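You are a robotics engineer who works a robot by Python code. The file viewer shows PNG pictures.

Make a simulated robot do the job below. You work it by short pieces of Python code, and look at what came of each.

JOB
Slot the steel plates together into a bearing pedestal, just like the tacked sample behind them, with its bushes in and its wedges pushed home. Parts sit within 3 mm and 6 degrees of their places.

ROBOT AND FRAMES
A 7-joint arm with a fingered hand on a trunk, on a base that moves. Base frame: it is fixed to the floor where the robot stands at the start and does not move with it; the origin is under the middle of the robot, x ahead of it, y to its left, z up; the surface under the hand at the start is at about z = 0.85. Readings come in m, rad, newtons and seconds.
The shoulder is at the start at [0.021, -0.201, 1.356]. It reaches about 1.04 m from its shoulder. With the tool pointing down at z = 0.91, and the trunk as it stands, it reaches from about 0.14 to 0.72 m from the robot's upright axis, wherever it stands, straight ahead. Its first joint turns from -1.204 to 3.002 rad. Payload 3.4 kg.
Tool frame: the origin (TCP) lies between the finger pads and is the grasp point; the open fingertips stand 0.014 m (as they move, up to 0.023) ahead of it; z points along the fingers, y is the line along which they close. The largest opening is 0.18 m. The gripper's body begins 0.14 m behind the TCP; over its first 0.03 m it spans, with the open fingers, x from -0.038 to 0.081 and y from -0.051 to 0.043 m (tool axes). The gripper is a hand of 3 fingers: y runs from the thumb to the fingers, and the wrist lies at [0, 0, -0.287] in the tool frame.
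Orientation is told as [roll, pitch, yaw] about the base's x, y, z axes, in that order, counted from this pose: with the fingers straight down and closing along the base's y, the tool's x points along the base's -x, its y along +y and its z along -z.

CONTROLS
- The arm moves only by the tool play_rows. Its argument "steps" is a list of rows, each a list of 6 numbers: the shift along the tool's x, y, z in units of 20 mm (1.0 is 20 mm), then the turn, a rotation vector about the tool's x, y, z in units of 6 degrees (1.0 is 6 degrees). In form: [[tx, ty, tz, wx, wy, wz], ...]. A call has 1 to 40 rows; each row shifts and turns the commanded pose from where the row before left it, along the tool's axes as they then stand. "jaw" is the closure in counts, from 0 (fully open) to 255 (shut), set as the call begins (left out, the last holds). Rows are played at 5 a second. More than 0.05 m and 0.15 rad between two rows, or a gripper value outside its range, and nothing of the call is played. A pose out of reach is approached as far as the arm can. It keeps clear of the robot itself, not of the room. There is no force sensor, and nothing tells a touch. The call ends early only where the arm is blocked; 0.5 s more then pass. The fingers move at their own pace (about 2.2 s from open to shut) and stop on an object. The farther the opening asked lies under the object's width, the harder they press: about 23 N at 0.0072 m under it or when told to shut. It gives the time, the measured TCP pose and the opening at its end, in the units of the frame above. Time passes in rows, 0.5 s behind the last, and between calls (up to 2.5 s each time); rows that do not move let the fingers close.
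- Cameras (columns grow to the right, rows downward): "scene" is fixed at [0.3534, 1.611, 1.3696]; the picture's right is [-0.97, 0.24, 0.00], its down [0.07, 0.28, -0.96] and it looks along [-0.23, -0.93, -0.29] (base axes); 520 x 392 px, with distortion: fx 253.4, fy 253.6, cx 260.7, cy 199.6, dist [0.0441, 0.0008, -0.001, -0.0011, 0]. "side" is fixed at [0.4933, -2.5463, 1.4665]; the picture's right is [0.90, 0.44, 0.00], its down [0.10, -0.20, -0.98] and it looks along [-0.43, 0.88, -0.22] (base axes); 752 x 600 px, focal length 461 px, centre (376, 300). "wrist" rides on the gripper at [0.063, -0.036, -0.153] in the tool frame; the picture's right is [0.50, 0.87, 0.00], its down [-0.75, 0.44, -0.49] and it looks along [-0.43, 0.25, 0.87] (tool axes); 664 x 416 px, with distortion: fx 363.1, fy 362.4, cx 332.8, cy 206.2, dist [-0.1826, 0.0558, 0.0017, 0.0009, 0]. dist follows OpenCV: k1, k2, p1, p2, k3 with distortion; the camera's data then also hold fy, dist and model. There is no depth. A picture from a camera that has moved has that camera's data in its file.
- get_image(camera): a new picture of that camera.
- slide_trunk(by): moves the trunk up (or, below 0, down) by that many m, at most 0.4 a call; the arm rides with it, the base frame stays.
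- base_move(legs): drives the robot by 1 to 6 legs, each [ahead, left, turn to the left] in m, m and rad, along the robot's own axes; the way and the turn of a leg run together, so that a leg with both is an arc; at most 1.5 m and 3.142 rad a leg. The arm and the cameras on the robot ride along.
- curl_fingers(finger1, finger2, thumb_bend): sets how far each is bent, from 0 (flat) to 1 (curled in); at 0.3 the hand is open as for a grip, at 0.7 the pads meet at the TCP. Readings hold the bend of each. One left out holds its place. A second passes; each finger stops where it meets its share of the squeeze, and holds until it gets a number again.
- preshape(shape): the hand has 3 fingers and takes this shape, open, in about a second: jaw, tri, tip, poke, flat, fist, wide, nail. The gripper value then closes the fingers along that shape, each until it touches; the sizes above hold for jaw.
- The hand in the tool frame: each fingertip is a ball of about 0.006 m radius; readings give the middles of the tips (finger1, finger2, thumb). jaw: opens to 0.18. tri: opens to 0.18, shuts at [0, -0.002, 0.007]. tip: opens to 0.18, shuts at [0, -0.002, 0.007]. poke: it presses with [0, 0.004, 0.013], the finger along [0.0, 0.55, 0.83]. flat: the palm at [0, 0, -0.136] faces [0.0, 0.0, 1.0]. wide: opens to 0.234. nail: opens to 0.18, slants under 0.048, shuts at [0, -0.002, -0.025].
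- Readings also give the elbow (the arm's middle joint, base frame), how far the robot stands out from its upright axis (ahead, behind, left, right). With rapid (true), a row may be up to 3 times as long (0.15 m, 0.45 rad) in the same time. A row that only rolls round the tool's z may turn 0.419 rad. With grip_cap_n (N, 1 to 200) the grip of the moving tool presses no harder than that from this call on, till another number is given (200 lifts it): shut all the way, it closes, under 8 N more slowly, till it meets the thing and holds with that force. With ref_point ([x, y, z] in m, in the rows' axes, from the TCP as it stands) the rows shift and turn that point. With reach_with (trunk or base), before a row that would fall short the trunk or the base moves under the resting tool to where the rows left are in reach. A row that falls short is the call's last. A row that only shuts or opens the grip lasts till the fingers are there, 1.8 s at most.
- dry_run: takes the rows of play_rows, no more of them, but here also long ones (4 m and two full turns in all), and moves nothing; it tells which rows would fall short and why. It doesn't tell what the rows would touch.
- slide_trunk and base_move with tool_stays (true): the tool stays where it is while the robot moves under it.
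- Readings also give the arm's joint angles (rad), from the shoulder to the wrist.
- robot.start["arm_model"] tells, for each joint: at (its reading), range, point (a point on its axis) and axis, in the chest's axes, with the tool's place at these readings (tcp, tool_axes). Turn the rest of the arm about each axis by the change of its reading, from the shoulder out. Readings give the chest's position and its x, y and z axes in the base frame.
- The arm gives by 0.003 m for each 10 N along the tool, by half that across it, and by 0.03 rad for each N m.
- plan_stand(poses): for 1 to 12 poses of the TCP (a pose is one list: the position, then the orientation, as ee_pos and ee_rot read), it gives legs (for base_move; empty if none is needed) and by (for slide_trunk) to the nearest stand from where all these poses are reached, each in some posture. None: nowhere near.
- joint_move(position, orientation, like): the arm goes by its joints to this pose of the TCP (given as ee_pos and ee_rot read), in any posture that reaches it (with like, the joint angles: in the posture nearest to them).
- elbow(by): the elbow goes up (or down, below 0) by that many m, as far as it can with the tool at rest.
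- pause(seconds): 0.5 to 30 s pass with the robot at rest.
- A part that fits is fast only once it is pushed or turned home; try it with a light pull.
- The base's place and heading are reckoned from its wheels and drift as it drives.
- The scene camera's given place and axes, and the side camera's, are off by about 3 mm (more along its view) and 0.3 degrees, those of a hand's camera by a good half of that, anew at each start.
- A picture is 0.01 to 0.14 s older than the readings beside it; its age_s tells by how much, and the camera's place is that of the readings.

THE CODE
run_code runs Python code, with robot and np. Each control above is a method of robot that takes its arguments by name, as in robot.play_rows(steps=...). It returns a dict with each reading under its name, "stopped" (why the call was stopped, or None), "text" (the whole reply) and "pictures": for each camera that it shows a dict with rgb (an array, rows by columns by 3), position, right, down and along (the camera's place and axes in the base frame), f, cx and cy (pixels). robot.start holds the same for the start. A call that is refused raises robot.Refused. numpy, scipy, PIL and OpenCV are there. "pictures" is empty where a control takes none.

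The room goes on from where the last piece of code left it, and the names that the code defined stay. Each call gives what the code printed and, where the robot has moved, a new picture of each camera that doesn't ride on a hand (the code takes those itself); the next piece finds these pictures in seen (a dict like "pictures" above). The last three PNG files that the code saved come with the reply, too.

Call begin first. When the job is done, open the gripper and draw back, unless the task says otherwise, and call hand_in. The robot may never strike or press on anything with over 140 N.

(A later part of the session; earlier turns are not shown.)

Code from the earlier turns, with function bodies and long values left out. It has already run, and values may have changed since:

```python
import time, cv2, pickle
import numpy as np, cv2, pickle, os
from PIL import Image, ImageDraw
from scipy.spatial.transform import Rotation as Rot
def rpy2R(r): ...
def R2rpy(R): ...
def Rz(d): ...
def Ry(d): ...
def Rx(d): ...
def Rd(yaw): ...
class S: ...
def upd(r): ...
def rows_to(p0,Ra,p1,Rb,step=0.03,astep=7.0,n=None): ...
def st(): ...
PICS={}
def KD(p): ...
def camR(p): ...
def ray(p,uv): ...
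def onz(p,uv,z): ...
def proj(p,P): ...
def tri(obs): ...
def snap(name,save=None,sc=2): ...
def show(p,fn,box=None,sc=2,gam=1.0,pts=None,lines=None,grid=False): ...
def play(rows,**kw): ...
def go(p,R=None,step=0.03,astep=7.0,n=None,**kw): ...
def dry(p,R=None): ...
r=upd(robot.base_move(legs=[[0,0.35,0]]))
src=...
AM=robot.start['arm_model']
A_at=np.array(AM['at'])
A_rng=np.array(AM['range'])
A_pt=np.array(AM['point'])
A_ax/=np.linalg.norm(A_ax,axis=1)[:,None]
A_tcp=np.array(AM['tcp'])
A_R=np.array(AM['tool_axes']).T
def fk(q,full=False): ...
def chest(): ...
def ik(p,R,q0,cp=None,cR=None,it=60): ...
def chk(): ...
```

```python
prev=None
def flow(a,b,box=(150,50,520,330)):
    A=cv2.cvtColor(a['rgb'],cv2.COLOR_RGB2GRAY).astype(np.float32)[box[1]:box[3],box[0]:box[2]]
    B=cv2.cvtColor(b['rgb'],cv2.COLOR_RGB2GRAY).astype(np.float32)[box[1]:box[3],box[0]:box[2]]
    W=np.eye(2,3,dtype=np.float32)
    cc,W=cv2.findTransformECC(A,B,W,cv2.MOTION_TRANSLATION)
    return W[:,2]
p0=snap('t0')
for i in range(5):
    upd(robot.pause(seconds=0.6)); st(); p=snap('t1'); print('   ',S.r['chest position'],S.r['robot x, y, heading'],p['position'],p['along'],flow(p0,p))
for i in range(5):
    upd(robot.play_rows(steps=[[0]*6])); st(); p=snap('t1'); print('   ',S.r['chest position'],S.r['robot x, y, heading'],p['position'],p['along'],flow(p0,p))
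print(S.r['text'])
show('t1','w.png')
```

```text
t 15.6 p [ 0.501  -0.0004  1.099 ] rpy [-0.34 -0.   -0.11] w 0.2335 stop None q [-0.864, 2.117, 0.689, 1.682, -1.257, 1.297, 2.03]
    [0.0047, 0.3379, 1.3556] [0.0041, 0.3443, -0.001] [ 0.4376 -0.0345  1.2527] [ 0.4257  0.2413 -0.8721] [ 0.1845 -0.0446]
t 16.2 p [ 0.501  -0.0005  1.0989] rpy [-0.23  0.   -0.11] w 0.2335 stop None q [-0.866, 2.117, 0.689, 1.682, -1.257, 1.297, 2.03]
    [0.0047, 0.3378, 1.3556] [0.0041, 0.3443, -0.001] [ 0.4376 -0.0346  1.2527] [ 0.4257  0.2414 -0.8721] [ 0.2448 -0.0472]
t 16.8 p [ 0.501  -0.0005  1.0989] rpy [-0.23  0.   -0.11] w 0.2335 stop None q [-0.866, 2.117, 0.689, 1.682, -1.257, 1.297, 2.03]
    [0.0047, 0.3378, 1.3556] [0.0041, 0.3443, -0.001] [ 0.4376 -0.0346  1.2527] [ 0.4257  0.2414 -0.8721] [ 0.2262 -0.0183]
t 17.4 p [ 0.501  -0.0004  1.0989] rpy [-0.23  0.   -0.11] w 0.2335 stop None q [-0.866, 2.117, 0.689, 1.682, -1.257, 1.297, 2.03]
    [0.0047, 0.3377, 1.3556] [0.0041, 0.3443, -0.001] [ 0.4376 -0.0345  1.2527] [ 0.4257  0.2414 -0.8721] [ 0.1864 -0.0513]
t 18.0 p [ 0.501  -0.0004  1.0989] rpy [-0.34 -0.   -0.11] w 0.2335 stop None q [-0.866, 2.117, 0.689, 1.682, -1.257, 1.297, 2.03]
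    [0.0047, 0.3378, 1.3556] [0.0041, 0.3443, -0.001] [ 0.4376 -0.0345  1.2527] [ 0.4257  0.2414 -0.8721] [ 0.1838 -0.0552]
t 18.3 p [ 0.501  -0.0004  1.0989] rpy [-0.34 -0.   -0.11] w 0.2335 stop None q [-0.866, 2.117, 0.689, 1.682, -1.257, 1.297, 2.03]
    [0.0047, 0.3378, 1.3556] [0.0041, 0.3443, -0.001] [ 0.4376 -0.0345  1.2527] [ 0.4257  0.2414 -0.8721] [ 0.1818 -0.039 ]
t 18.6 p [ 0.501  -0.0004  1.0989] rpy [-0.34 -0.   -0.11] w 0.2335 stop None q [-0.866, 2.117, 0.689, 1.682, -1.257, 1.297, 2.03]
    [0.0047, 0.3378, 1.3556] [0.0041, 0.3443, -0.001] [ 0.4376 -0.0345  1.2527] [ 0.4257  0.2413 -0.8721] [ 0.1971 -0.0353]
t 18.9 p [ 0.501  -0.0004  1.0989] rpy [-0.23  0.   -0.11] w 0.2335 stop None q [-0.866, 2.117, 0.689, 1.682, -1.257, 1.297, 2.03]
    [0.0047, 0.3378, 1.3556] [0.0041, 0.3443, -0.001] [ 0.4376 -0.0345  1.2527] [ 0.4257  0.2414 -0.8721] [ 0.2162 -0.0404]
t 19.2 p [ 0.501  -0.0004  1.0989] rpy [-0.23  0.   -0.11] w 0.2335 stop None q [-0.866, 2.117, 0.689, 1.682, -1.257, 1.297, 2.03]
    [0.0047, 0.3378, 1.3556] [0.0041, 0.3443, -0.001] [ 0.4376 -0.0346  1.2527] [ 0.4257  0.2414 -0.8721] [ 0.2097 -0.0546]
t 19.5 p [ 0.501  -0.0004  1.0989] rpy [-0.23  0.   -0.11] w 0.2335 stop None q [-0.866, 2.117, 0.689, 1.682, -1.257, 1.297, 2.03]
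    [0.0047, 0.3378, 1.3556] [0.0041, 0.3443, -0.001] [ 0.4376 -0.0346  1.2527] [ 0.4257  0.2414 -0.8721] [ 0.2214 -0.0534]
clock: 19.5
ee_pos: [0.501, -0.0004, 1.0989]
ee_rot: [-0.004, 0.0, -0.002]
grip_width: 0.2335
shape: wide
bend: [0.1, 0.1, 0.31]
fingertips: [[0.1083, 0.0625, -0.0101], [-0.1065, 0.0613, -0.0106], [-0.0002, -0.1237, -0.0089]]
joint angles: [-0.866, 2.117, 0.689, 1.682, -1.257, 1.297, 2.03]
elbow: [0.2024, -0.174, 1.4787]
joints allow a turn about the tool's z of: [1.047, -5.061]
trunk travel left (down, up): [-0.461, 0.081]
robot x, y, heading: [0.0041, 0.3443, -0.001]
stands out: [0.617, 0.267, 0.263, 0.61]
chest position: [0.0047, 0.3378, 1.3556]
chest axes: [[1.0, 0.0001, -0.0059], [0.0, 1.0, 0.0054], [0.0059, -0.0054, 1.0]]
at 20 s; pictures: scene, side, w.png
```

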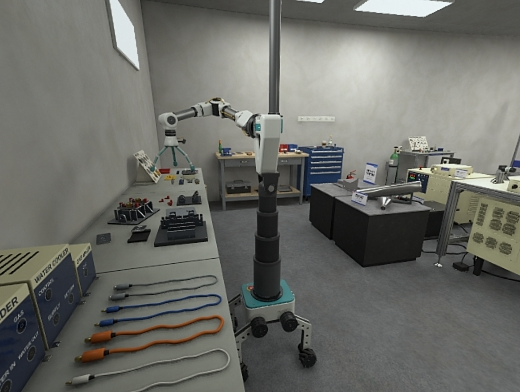

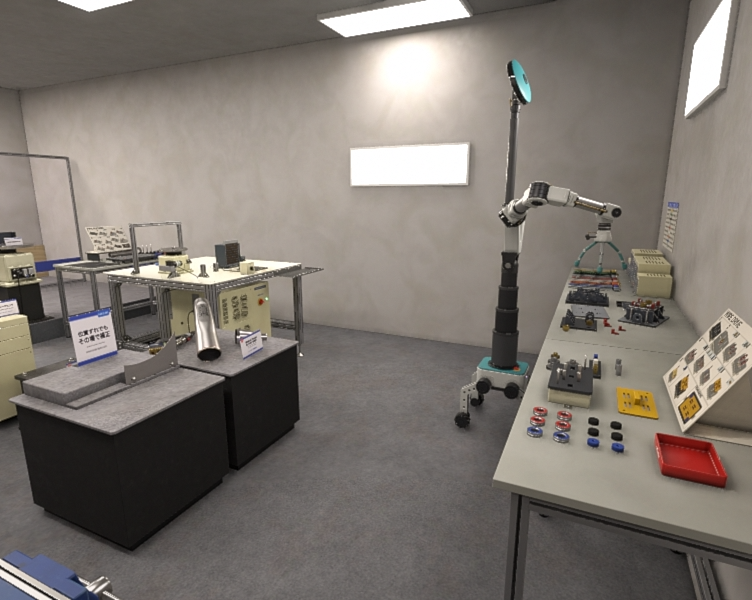

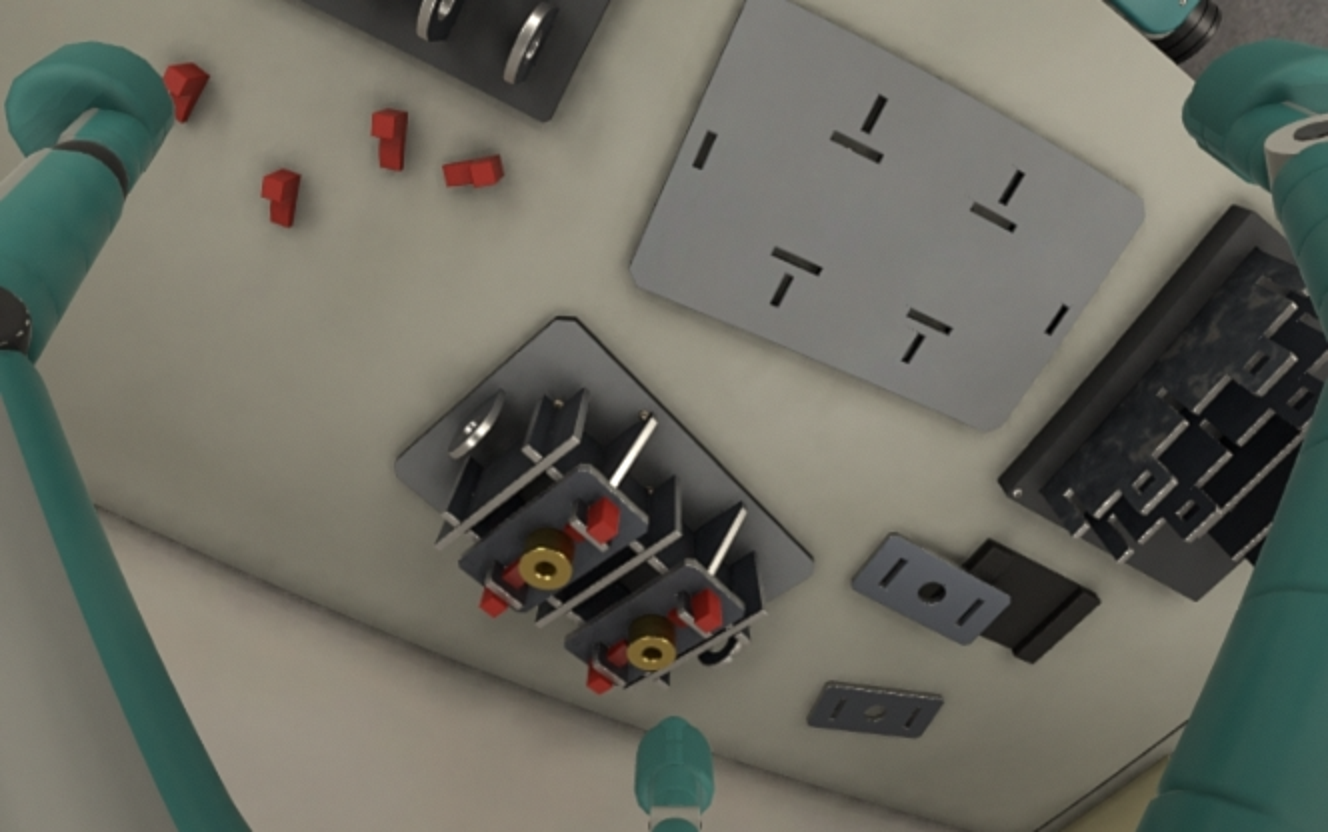

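```python
src='''
def sync(p=None,R=None):
    S.cp=(S.p if p is None else np.array(p,float)).copy(); S.cR=(S.R if R is None else R).copy()
def mv(p=None,R=None,step=0.03,astep=7.0,n=None,settle=0,quiet=False,**kw):
    if p is None: p=S.cp
    if R is None: R=S.cR
    elif np.isscalar(R): R=Rd(R)
    p=np.array(p,float)
    rows=rows_to(S.cp,S.cR,p,R,step,astep,n)+[[0.]*6]*settle
    r=play(rows,**kw)
    S.cp=p.copy();S.cR=R.copy()
    S.e=S.p-p; S.ea=np.degrees(Rot.from_matrix(S.R@R.T).as_rotvec())
    if r['stopped'] or 'short' in r['text']: print('!!',r['stopped'],[l for l in r['text'].split('\\n') if 'short' in l])
    if not quiet: print('mv',p,'err mm',(S.e*1000).round(1),'deg',S.ea.round(2),'w',r['grip_width'])
    return r
def dry(p,R=None):
    if R is None: R=S.cR
    elif np.isscalar(R): R=Rd(R)
    return robot.dry_run(steps=rows_to(S.cp,S.cR,p,R,0.04,8))['text'].split('\\n')[0]
'''
open('h3.py','w').write(src); exec(src)
sync([0.501,-0.0003,1.099],Rd(0))
for nm,pp,yw in [('a1',[0.64,0.08,1.04],0),('a2',[0.66,0.13,1.04],-30),('a3',[0.68,0.05,1.04],60)]:
    d=dry(pp,yw); print(d)
    if d.startswith('every'):
        mv(pp,yw,settle=2); snap(nm,nm+'.png'); print(S.r['joint angles'],S.r['robot x, y, heading'])
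```

```text
every row is in reach
mv [0.64 0.08 1.04] err mm [-0.6  1.4  1.1] deg [-0.23  0.   -0.11] w 0.2335
[-1.161, 2.548, 0.684, 1.208, -0.986, 1.138, 1.901] [0.0003, 0.343, 0.004]
would fall short: row 1, 2, 3, 4 (row 1: joint 1, 2 at its end (1 is at the shoulder); short by 0.008 m and 0.07 rad; another posture of the arm reaches the last pose; with reach_with the robot looks for a place from which the rows are in reach)
would fall short: row 3, 5, 8 (row 3: joint 1, 2 at its end (1 is at the shoulder); short by 0.007 m and 0.14 rad; another posture of the arm reaches the last pose; with reach_with the robot looks for a place from which the rows are in reach)
at 22 s; pictures: scene, side, a1.png
```

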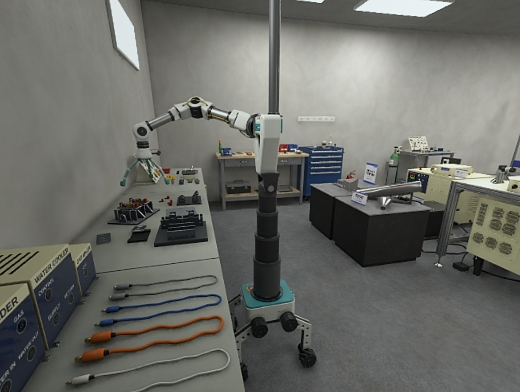

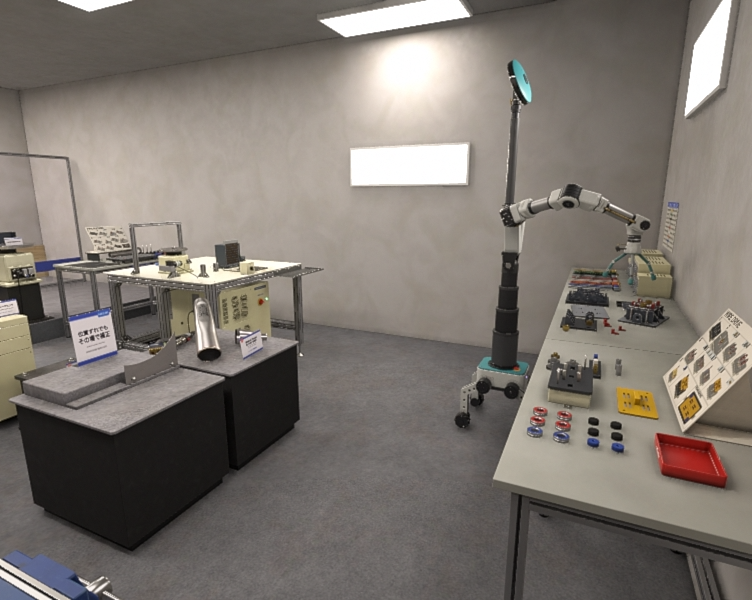

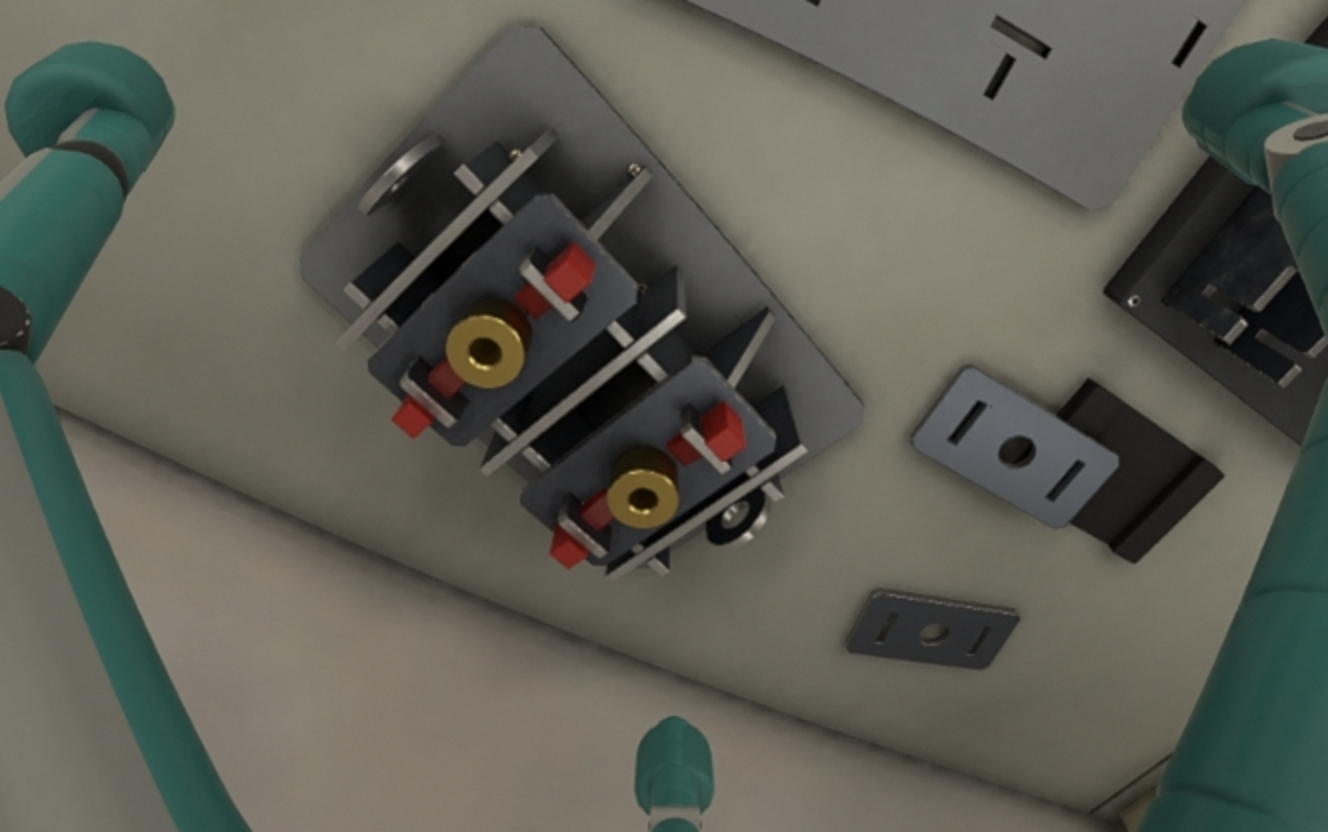

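```python
print(A_rng)
def margin(q): return np.minimum(q-A_rng[:,0],A_rng[:,1]-q)
def sols(p,R,N=25,cp=None,seed=0):
    rng=np.random.default_rng(seed);out=[]
    for i in range(N):
        q0=np.array([rng.uniform(-1,1.5),rng.uniform(0.2,2.4),rng.uniform(-1.5,1.5),rng.uniform(0.8,2),rng.uniform(-2,0),rng.uniform(0.5,1.8),rng.uniform(-2,2.5)])
        q,e=ik(p,R,q0,cp,None) if cp is not None else ik(p,R,q0)
        if e<1e-3: out.append(q)
    return out
t=time.time()
for pp in [[0.48,0.12,0.95],[0.45,0.4,0.95],[0.64,0.08,1.04]]:
    o=sols(pp,Rd(0)); o.sort(key=lambda q:q[0])
    print(pp)
    for q in o[::2]:
        cp,cR=chest();P,Q,pts,axs=fk(q,True)
        print('  ',q.round(2),margin(q).min().round(2),'elbow',(cp+pts[3]).round(2))
print(time.time()-t)
```

```text
[[-1.1519  2.9671]
 [-0.4014  2.5656]
 [-2.5656  2.5656]
 [ 0.0349  2.5133]
 [-2.8623  2.8623]
 [-2.0071  2.0071]
 [-3.002   3.002 ]]
[0.48, 0.12, 0.95]
   [-1.13  2.4   0.6   1.76 -1.32  0.88  2.34] 0.02 elbow [ 0.3  -0.1   1.46]
   [-1.13  2.35  0.67  2.14  1.52 -0.92 -0.34] 0.02 elbow [ 0.29 -0.11  1.46]
   [-1.13  2.4   0.6   1.76 -1.32  0.88  2.34] 0.02 elbow [ 0.3  -0.1   1.46]
   [-1.02  2.55  0.37  1.77 -1.12  0.7   2.25] 0.02 elbow [ 0.32 -0.06  1.5 ]
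   [-1.02  2.55  0.37  1.77 -1.12  0.7   2.25] 0.02 elbow [ 0.32 -0.06  1.5 ]
   [ 0.57  0.68 -0.44  1.8  -2.26  1.99  2.1 ] 0.02 elbow [ 0.22 -0.09  1.12]
   [ 0.57  0.68 -0.44  1.8  -2.26  1.99  2.1 ] 0.02 elbow [ 0.22 -0.09  1.12]
   [ 0.64  0.75 -0.56  1.79 -2.17  1.91  2.17] 0.1 elbow [ 0.22 -0.1   1.14]
   [ 0.89  0.9  -0.95  1.77 -1.96  1.69  2.29] 0.32 elbow [ 0.24 -0.14  1.21]
   [ 1.37  0.97 -1.6   1.76 -1.73  1.39  2.37] 0.62 elbow [ 0.26 -0.15  1.31]
[0.45, 0.4, 0.95]
   [ 0.83  0.21 -0.91  1.67 -2.32  1.99  2.61] 0.02 elbow [0.32 0.09 1.12]
   [ 0.83  0.21 -0.91  1.67 -2.32  1.99  2.61] 0.02 elbow [0.32 0.09 1.12]
   [ 0.84  0.24 -1.14  1.98  0.94 -1.99 -0.13] 0.02 elbow [0.32 0.08 1.11]
   [ 1.14  0.32 -1.32  1.63 -1.97  1.69  2.81] 0.2 elbow [0.37 0.05 1.21]
   [ 1.47  0.32 -1.74  1.62 -1.68  1.37  2.89] 0.11 elbow [0.4  0.05 1.32]
[0.64, 0.08, 1.04]
   [-1.13  2.53  0.81  1.55  1.98 -1.11 -0.87] 0.02 elbow [ 0.33 -0.06  1.48]
   [ 1.06  0.58 -0.61  1.2  -2.25  1.95  1.84] 0.06 elbow [ 0.33 -0.05  1.22]
   [ 1.18  0.67 -0.89  1.18 -2.03  1.82  1.91] 0.19 elbow [ 0.33 -0.07  1.26]
   [ 1.55  0.75 -1.61  1.16 -1.56  1.51  1.98] 0.5 elbow [ 0.33 -0.09  1.35]
   [ 2.06 -0.32  2.41  1.53  0.99  0.99  0.73] 0.09 elbow [0.36 0.25 1.51]
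2.653223752975464
at 22 s; pictures: none, as the robot has not moved
```

```python
mv([0.5,0.0,1.15],0)
upd(robot.preshape(shape='jaw'))
q,e=ik([0.48,0.1,1.15],Rd(0),[1.37,0.97,-1.6,1.76,-1.73,1.39,2.37]);print(q,e)
r=upd(robot.joint_move(position=[0.48,0.1,1.15],orientation=[0,0,0],like=[float(x) for x in q]));print(r['text'])
sync([0.48,0.1,1.15],Rd(0))
ims=[]
for j in [160,200,230,255]:
    mv(jaw=j,settle=8); print(j,S.r['grip_width'],S.r['fingertips'],S.r['bend']); snap('j%d'%j); ims.append(show('j%d'%j,None,sc=1))
def mont(ims,fn,cols=2):
    w=max(i.width for i in ims);h=max(i.height for i in ims);rows=(len(ims)+cols-1)//cols
    M=Image.new('RGB',(w*cols,h*rows))
    for k,i in enumerate(ims):M.paste(i,((k%cols)*w,(k//cols)*h))
    M.save(fn)
mont(ims,'m.png')
```

```text
mv [0.5  0.   1.15] err mm [-1.7  0.7 -0.2] deg [-0.17 -0.17  0.06] w 0.2335
[ 1.6582  1.0188 -1.4655  1.775  -1.4907  1.7338  2.336 ] 1.0551094875354815e-05
clock: 30.0
ee_pos: [0.4792, 0.1007, 1.1496]
ee_rot: [0.001, 0.004, -0.004]
grip_width: 0.1799
shape: jaw
bend: [0.3, 0.3, 0.29]
fingertips: [[0.0833, 0.0479, 0.0067], [-0.0848, 0.0482, 0.0069], [-0.0008, -0.0958, 0.0068]]
joint angles: [1.578, 1.002, -1.375, 1.784, -1.527, 1.766, 2.361]
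elbow: [0.2549, -0.1652, 1.3693]
trunk travel left (down, up): [-0.461, 0.081]
robot x, y, heading: [0.0003, 0.3431, 0.004]
stands out: [0.579, 0.267, 0.263, 0.592]
chest position: [0.0055, 0.3377, 1.3628]
chest axes: [[1.0, 0.0, -0.0054], [0.0, 1.0, 0.0048], [0.0054, -0.0048, 1.0]]
mv [0.48 0.1  1.15] err mm [-0.6  0.8 -0.4] deg [ 0.12  0.23 -0.23] w 0.0667
160 0.0667 [[0.0333, 0.02, 0.0081], [-0.0356, 0.0195, 0.0074], [-0.0006, -0.0414, 0.0077]] [0.55, 0.55, 0.55]
mv [0.48 0.1  1.15] err mm [-0.6  0.8 -0.4] deg [ 0.12  0.23 -0.23] w 0.0384
200 0.0384 [[0.022, 0.013, 0.0072], [-0.0228, 0.0127, 0.0071], [0.0001, -0.0249, 0.0076]] [0.61, 0.61, 0.62]
mv [0.48 0.1  1.15] err mm [-0.6  0.8 -0.4] deg [ 0.12  0.23 -0.23] w 0.017
230 0.017 [[0.0132, 0.008, 0.0065], [-0.013, 0.0064, 0.0072], [0.0, -0.0148, 0.007]] [0.66, 0.66, 0.66]
mv [0.48 0.1  1.15] err mm [-0.6  0.8 -0.3] deg [ 0.12  0.23 -0.23] w 0.0006
255 0.0006 [[0.0031, 0.0035, 0.0067], [-0.0046, 0.0033, 0.0056], [-0.0001, -0.0031, 0.0062]] [0.71, 0.71, 0.72]
at 41 s; pictures: scene, side, m.png
```

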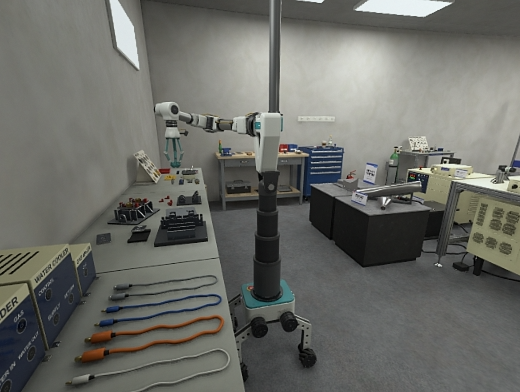

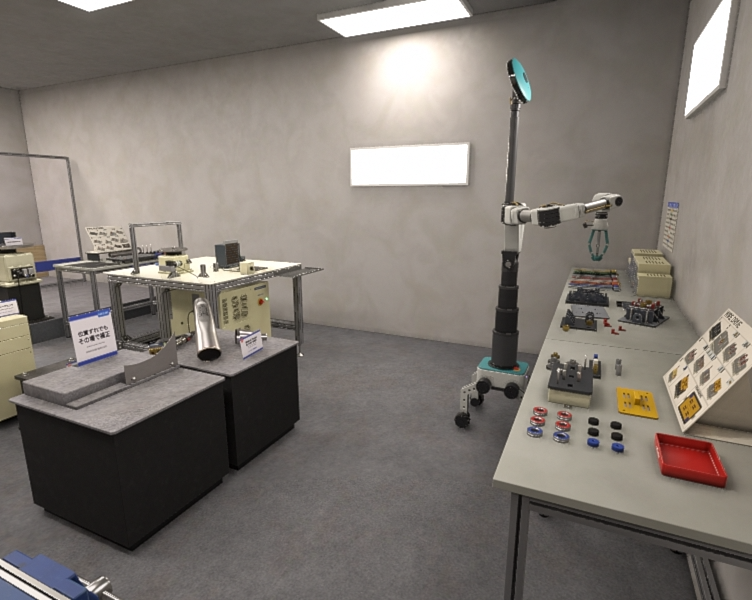

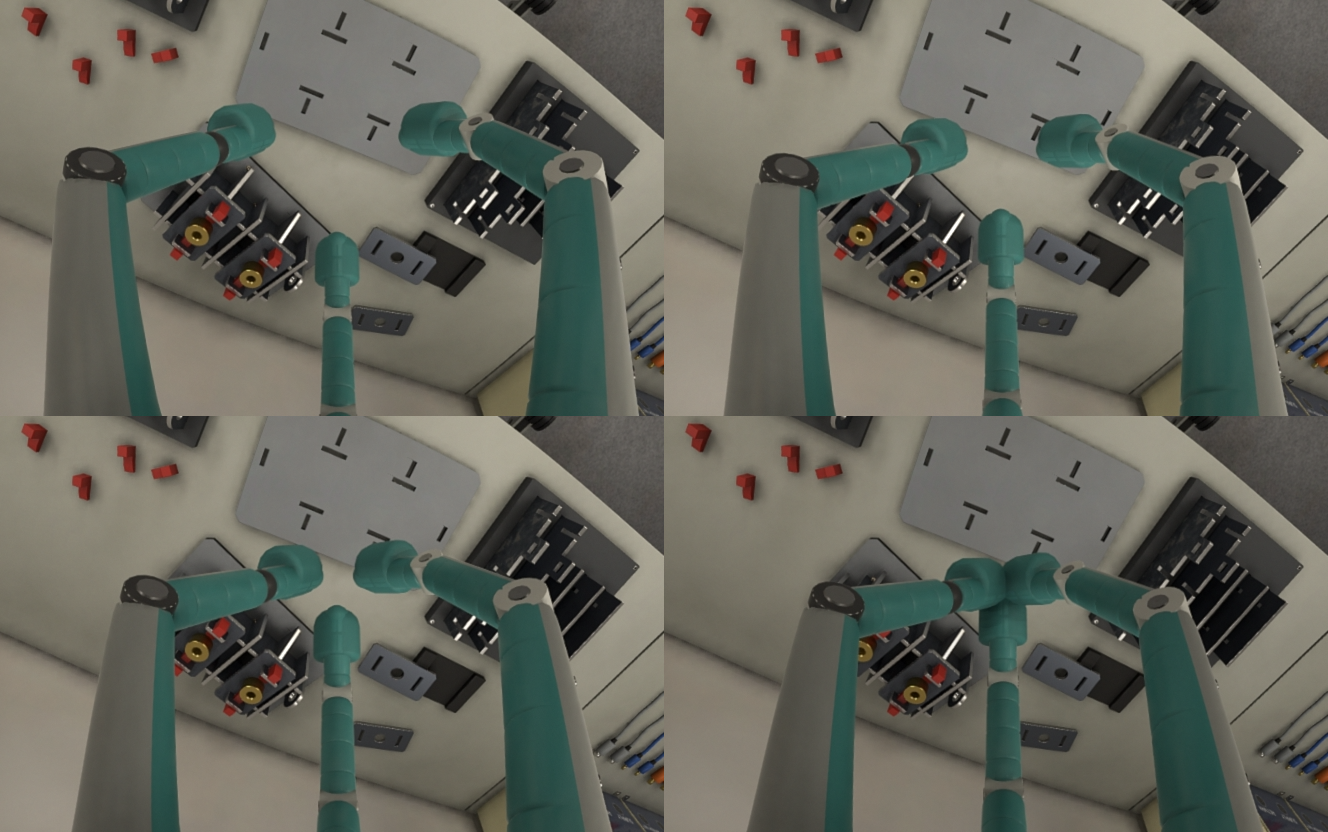

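```python
ims=[]
for sh in ['tip','nail','tri']:
    r=upd(robot.preshape(shape=sh)); print(sh,r['grip_width'],r['fingertips'],r['bend'])
    for j in [200,240]:
        mv(jaw=j,settle=8,quiet=True); print('  ',j,S.r['grip_width'],S.r['fingertips'],S.r['bend']); snap(sh+'%d'%j); ims.append(show(sh+'%d'%j,None,box=(180,70,500,290),sc=2))
mont(ims,'m.png')
r=upd(robot.preshape(shape='poke')); print(r['grip_width'],r['fingertips'],r['bend']); snap('poke')
mont([show('j230',None,box=(220,90,460,270),sc=3),show('poke',None,sc=1.2)],'m2.png')
r=upd(robot.preshape(shape='jaw'))
```

```text
tip 0.1778 [[0.0777, 0.0446, 0.0101], [-0.0752, 0.0434, 0.0115], [-0.0004, -0.0901, 0.0085]] [0.33, 0.35, 0.31]
   200 0.0394 [[0.0226, 0.0135, 0.0071], [-0.0233, 0.013, 0.0071], [-0.0002, -0.026, 0.0066]] [0.61, 0.61, 0.61]
   240 0.0098 [[0.01, 0.0059, 0.0071], [-0.01, 0.0058, 0.0069], [-0.0003, -0.0116, 0.0078]] [0.68, 0.68, 0.68]
nail 0.1783 [[0.0832, 0.0478, 0.0063], [-0.0827, 0.0475, 0.0065], [0.0001, -0.0959, 0.0074]] [0.3, 0.3, 0.3]
   200 0.0391 [[0.0216, 0.0133, -0.0249], [-0.0225, 0.0123, -0.0251], [0.0, -0.0253, -0.0251]] [0.66, 0.66, 0.48]
   240 0.0102 [[0.0095, 0.0055, -0.0255], [-0.0095, 0.0057, -0.0252], [-0.0004, -0.012, -0.0235]] [0.73, 0.73, 0.48]
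tri 0.1782 [[0.0821, 0.0472, 0.008], [-0.0814, 0.0469, 0.0078], [-0.0009, -0.0935, 0.0079]] [0.31, 0.31, 0.31]
   200 0.0386 [[0.0225, 0.0132, 0.008], [-0.0216, 0.0137, 0.0071], [0.0003, -0.026, 0.007]] [0.61, 0.62, 0.61]
   240 0.0106 [[0.0098, 0.0059, 0.0076], [-0.0097, 0.0059, 0.0076], [-0.0002, -0.012, 0.0074]] [0.68, 0.68, 0.67]
0.0001 [[0.0121, 0.0079, -0.043], [-0.013, 0.0068, -0.0437], [0.0002, 0.0068, 0.0068]] [0.75, 0.74, 0.7]
at 67 s; pictures: scene, side, m.png, m2.png
```

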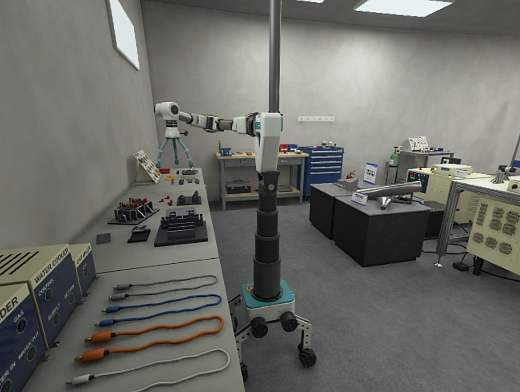

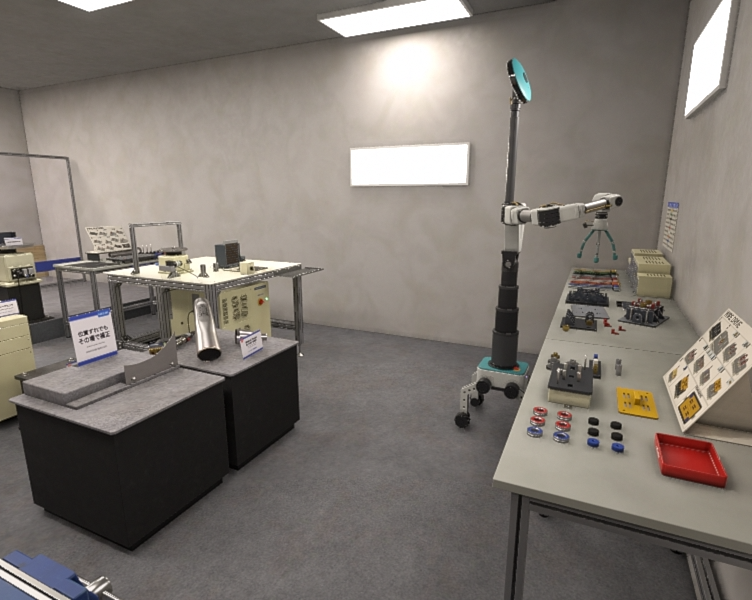

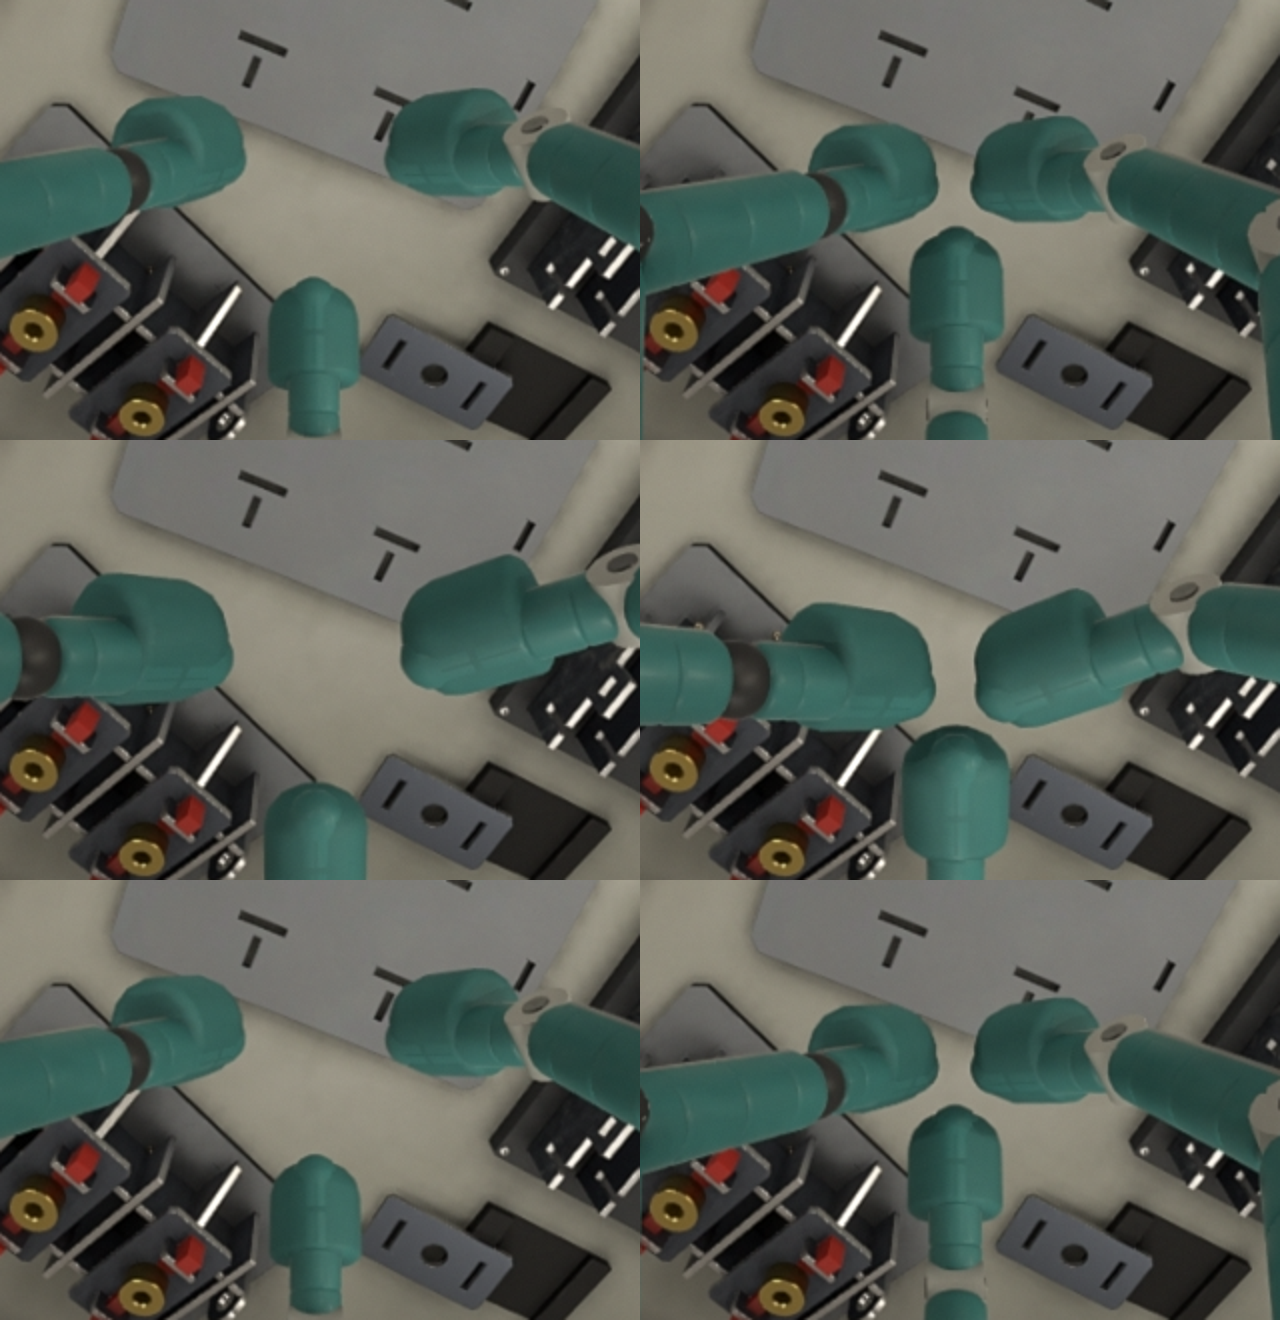

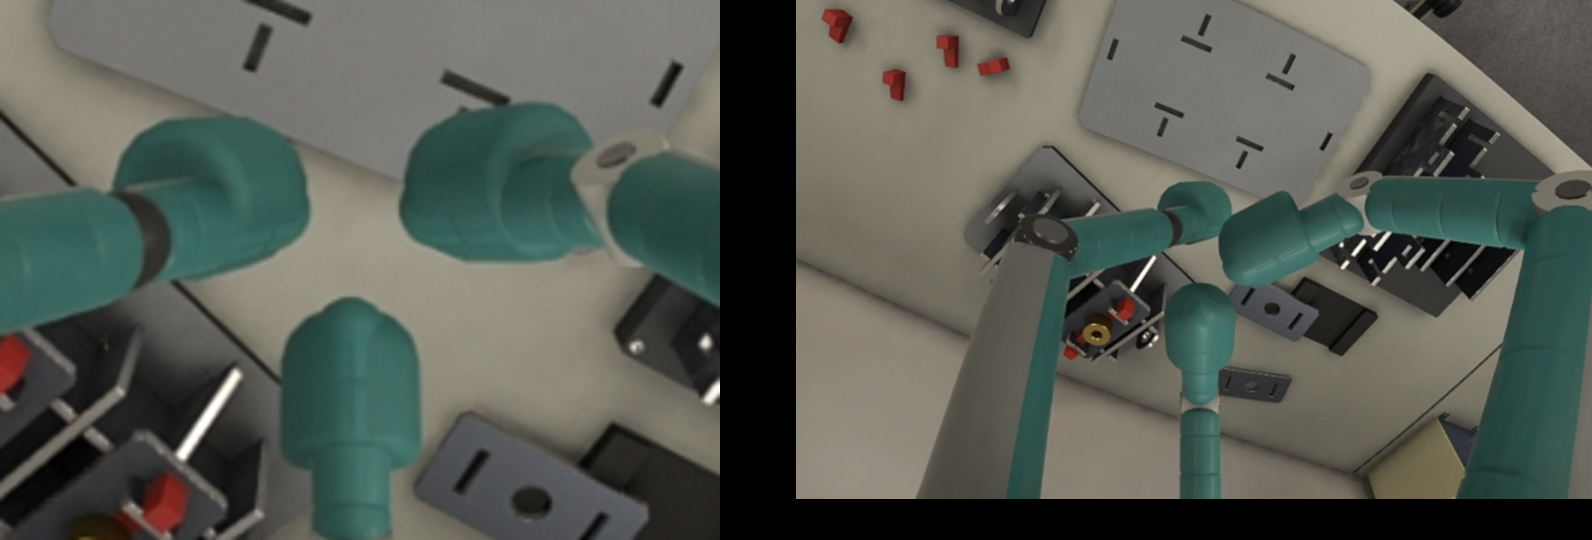

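```python
mv([0.36,0.1,1.25],0)
r=upd(robot.base_move(legs=[[0,1.1,0]])); st(); print(r['robot x, y, heading'])
sync(); 
print(dry([0.31,1.40,1.30],0), dry([0.31,1.40,1.30],90))
```

```text
mv [0.36 0.1  1.25] err mm [0.9 2.  1. ] deg [ 0.12  0.23 -0.23] w 0.1792
t 75.0 p [0.3668 1.2247 1.2504] rpy [-0.   -0.11  0.57] w 0.1792 stop None q [1.868, 1.138, -1.391, 2.054, -1.246, 1.901, 2.55]
[0.0043, 1.4628, 0.007]
every row is in reach every row is in reach
at 75 s; pictures: scene, side
```

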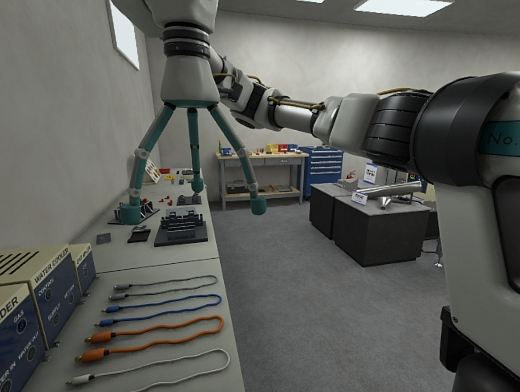

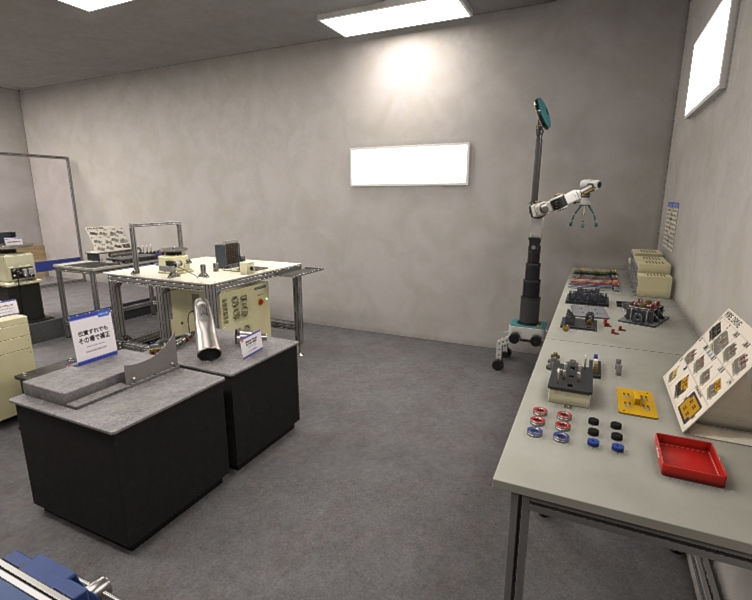

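```python
mv(jaw=230,settle=8)
tg=[0.318,1.455,1.34]
print(dry([0.33,1.3,1.34],76),dry(tg,76))
mv([0.33,1.3,1.34],76); mv(tg,76,settle=2)
def scn(name):
    p=dict(robot.get_image(camera='scene')['pictures']['scene']);p['tp']=S.p.copy();p['tR']=S.R.copy();p['tips']=np.array(S.r['fingertips']);PICS[name]=p;return p
ims=[]
for sh,j in [('jaw',230),('jaw',180),('nail',200),('nail',240)]:
    upd(robot.preshape(shape=sh)) if sh=='nail' and j==200 else None
    mv(jaw=j,settle=10,quiet=True)
    p=scn('sc_%s%d'%(sh,j)); print(sh,j,S.r['fingertips'])
    ims.append(show(p,None,box=(160,20,360,220),sc=3.5,pts=S.p+p['tips']@S.R.T,gam=0.8))
mont(ims,'m.png')
```

```text
mv [0.3668 1.2247 1.2504] err mm [ 0.1  0.  -0.5] deg [0. 0. 0.] w 0.0181
every row is in reach every row is in reach
mv [0.33 1.3  1.34] err mm [2.1 0.5 0.2] deg [ 0.06  0.22 -0.03] w 0.0181
mv [0.318 1.455 1.34 ] err mm [0.4 1.4 1.6] deg [ 0.17  0.19 -0.03] w 0.0182
jaw 230 [[0.0128, 0.0078, 0.0072], [-0.0139, 0.0083, 0.007], [0.0001, -0.0157, 0.0072]]
jaw 180 [[0.0283, 0.0167, 0.0075], [-0.0278, 0.0151, 0.0071], [-0.0003, -0.0331, 0.0068]]
nail 200 [[0.0217, 0.0128, -0.024], [-0.0216, 0.0116, -0.0249], [0.0008, -0.0253, -0.0248]]
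nail 240 [[0.0103, 0.0059, -0.0245], [-0.0101, 0.0057, -0.025], [-0.0003, -0.0122, -0.0245]]
at 98 s; pictures: scene, side, m.png
```

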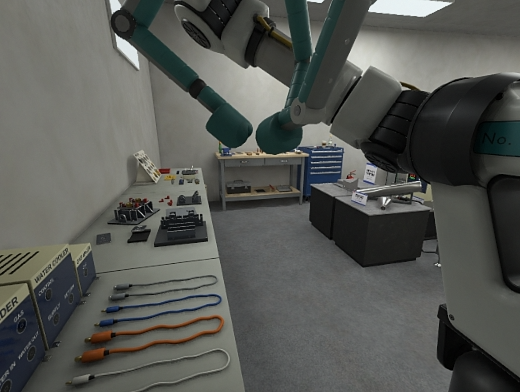

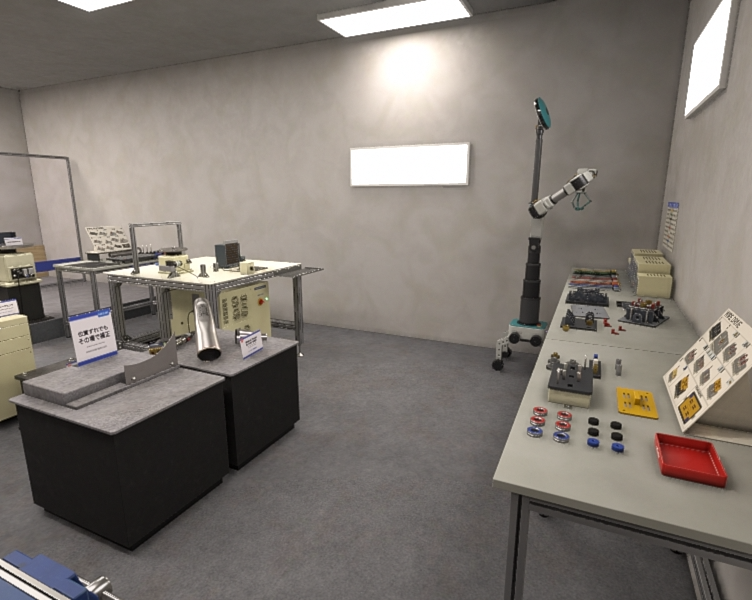

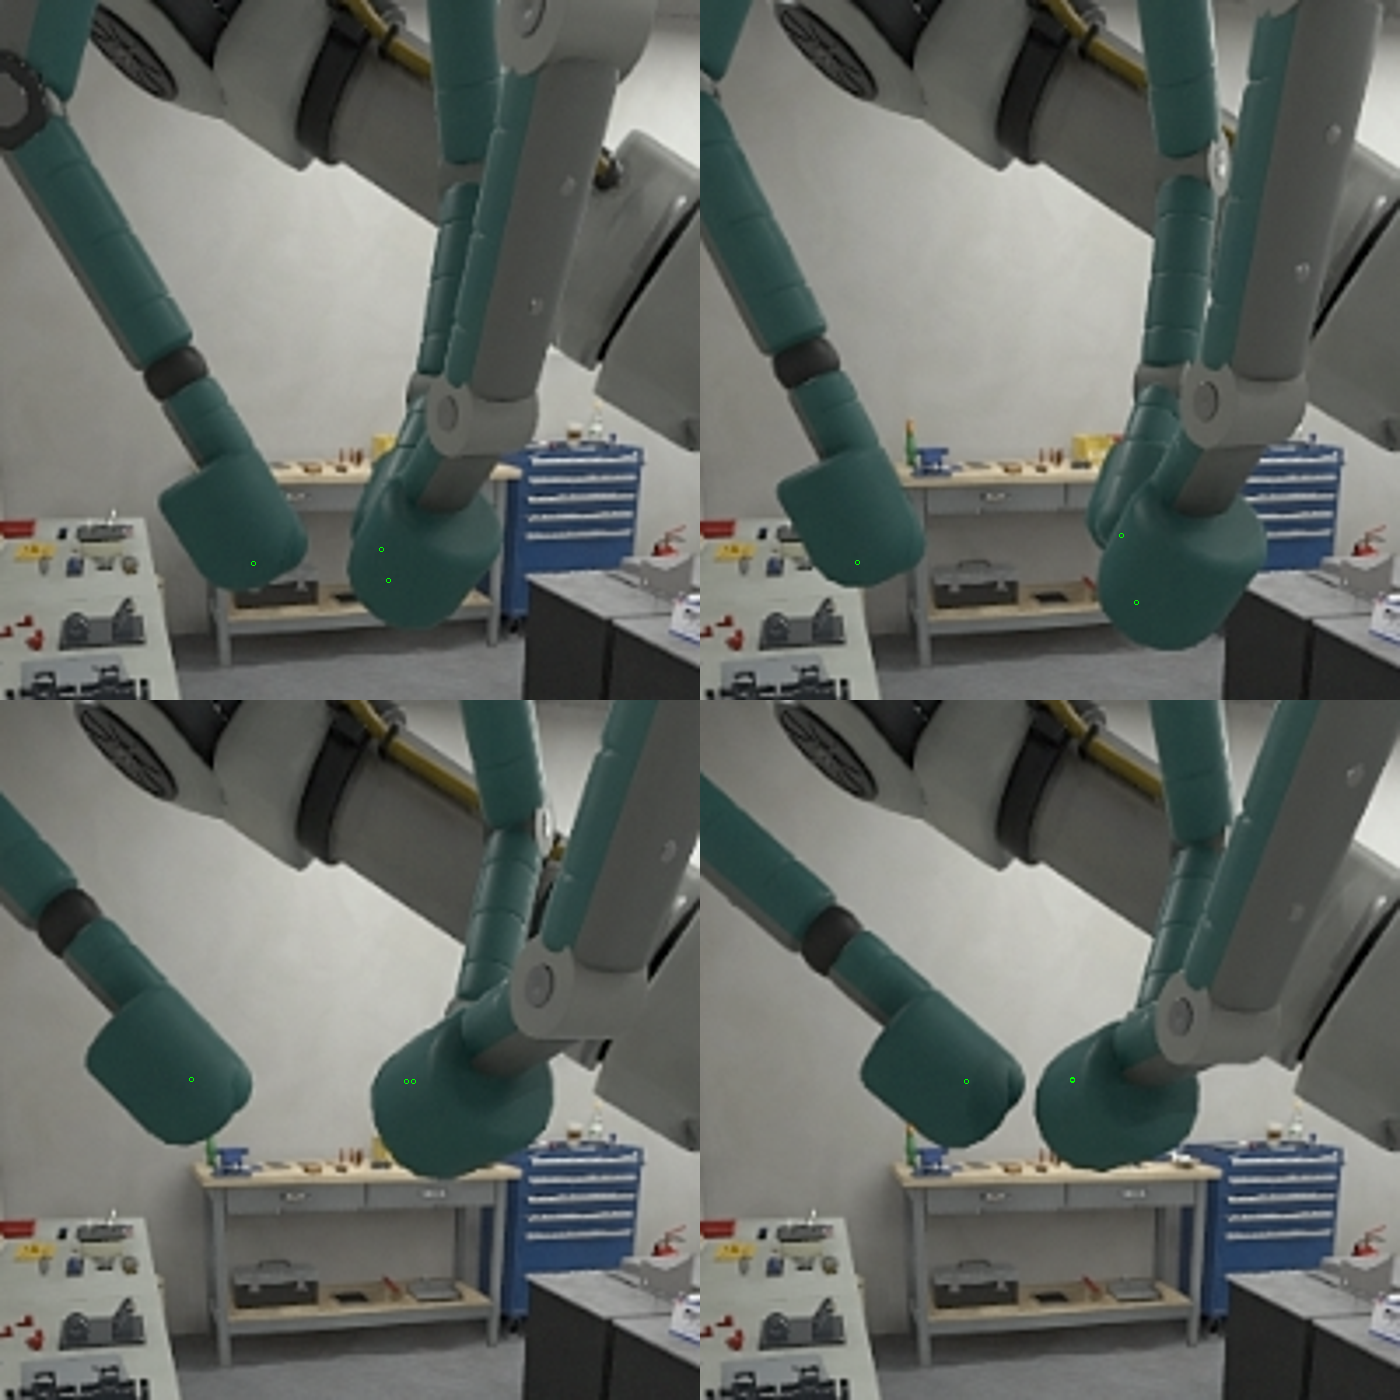

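```python
mv([0.36,1.25,1.25],40)
upd(robot.preshape(shape='jaw'))
mv([0.42,1.25,1.2],20)
b=S.r['robot x, y, heading'];print(b)
r=upd(robot.base_move(legs=[[0,-1.14,0]])); st(); print(r['text'])
sync()
snap('b0','w.png')
```

```text
mv [0.36 1.25 1.25] err mm [ 0.3 -1.2 -1.4] deg [-0.07  0.17  0.05] w 0.011
mv [0.42 1.25 1.2 ] err mm [ 0.9  0.9 -2.3] deg [-0.04  0.29  0.11] w 0.1803
[0.0085, 1.4674, 0.006]
t 109.1 p [0.4079 0.0605 1.1987] rpy [-0.23  0.06 18.79] w 0.1803 stop None q [2.03, 1.033, -1.773, 1.967, -1.29, 1.662, 2.149]
clock: 109.1
ee_pos: [0.4079, 0.0605, 1.1987]
ee_rot: [-0.004, 0.001, 0.328]
grip_width: 0.1803
shape: jaw
bend: [0.3, 0.3, 0.29]
fingertips: [[0.083, 0.0478, 0.0077], [-0.0844, 0.0485, 0.0061], [-0.0001, -0.0962, 0.0073]]
joint angles: [2.03, 1.033, -1.773, 1.967, -1.29, 1.662, 2.149]
elbow: [0.212, -0.2351, 1.447]
trunk travel left (down, up): [-0.461, 0.081]
robot x, y, heading: [-0.0028, 0.2879, -0.015]
stands out: [0.516, 0.269, 0.261, 0.596]
chest position: [0.0016, 0.2802, 1.3561]
chest axes: [[0.9999, -0.0162, -0.0059], [0.0162, 0.9999, 0.003], [0.0058, -0.0031, 1.0]]
at 109 s; pictures: scene, side, w.png
```

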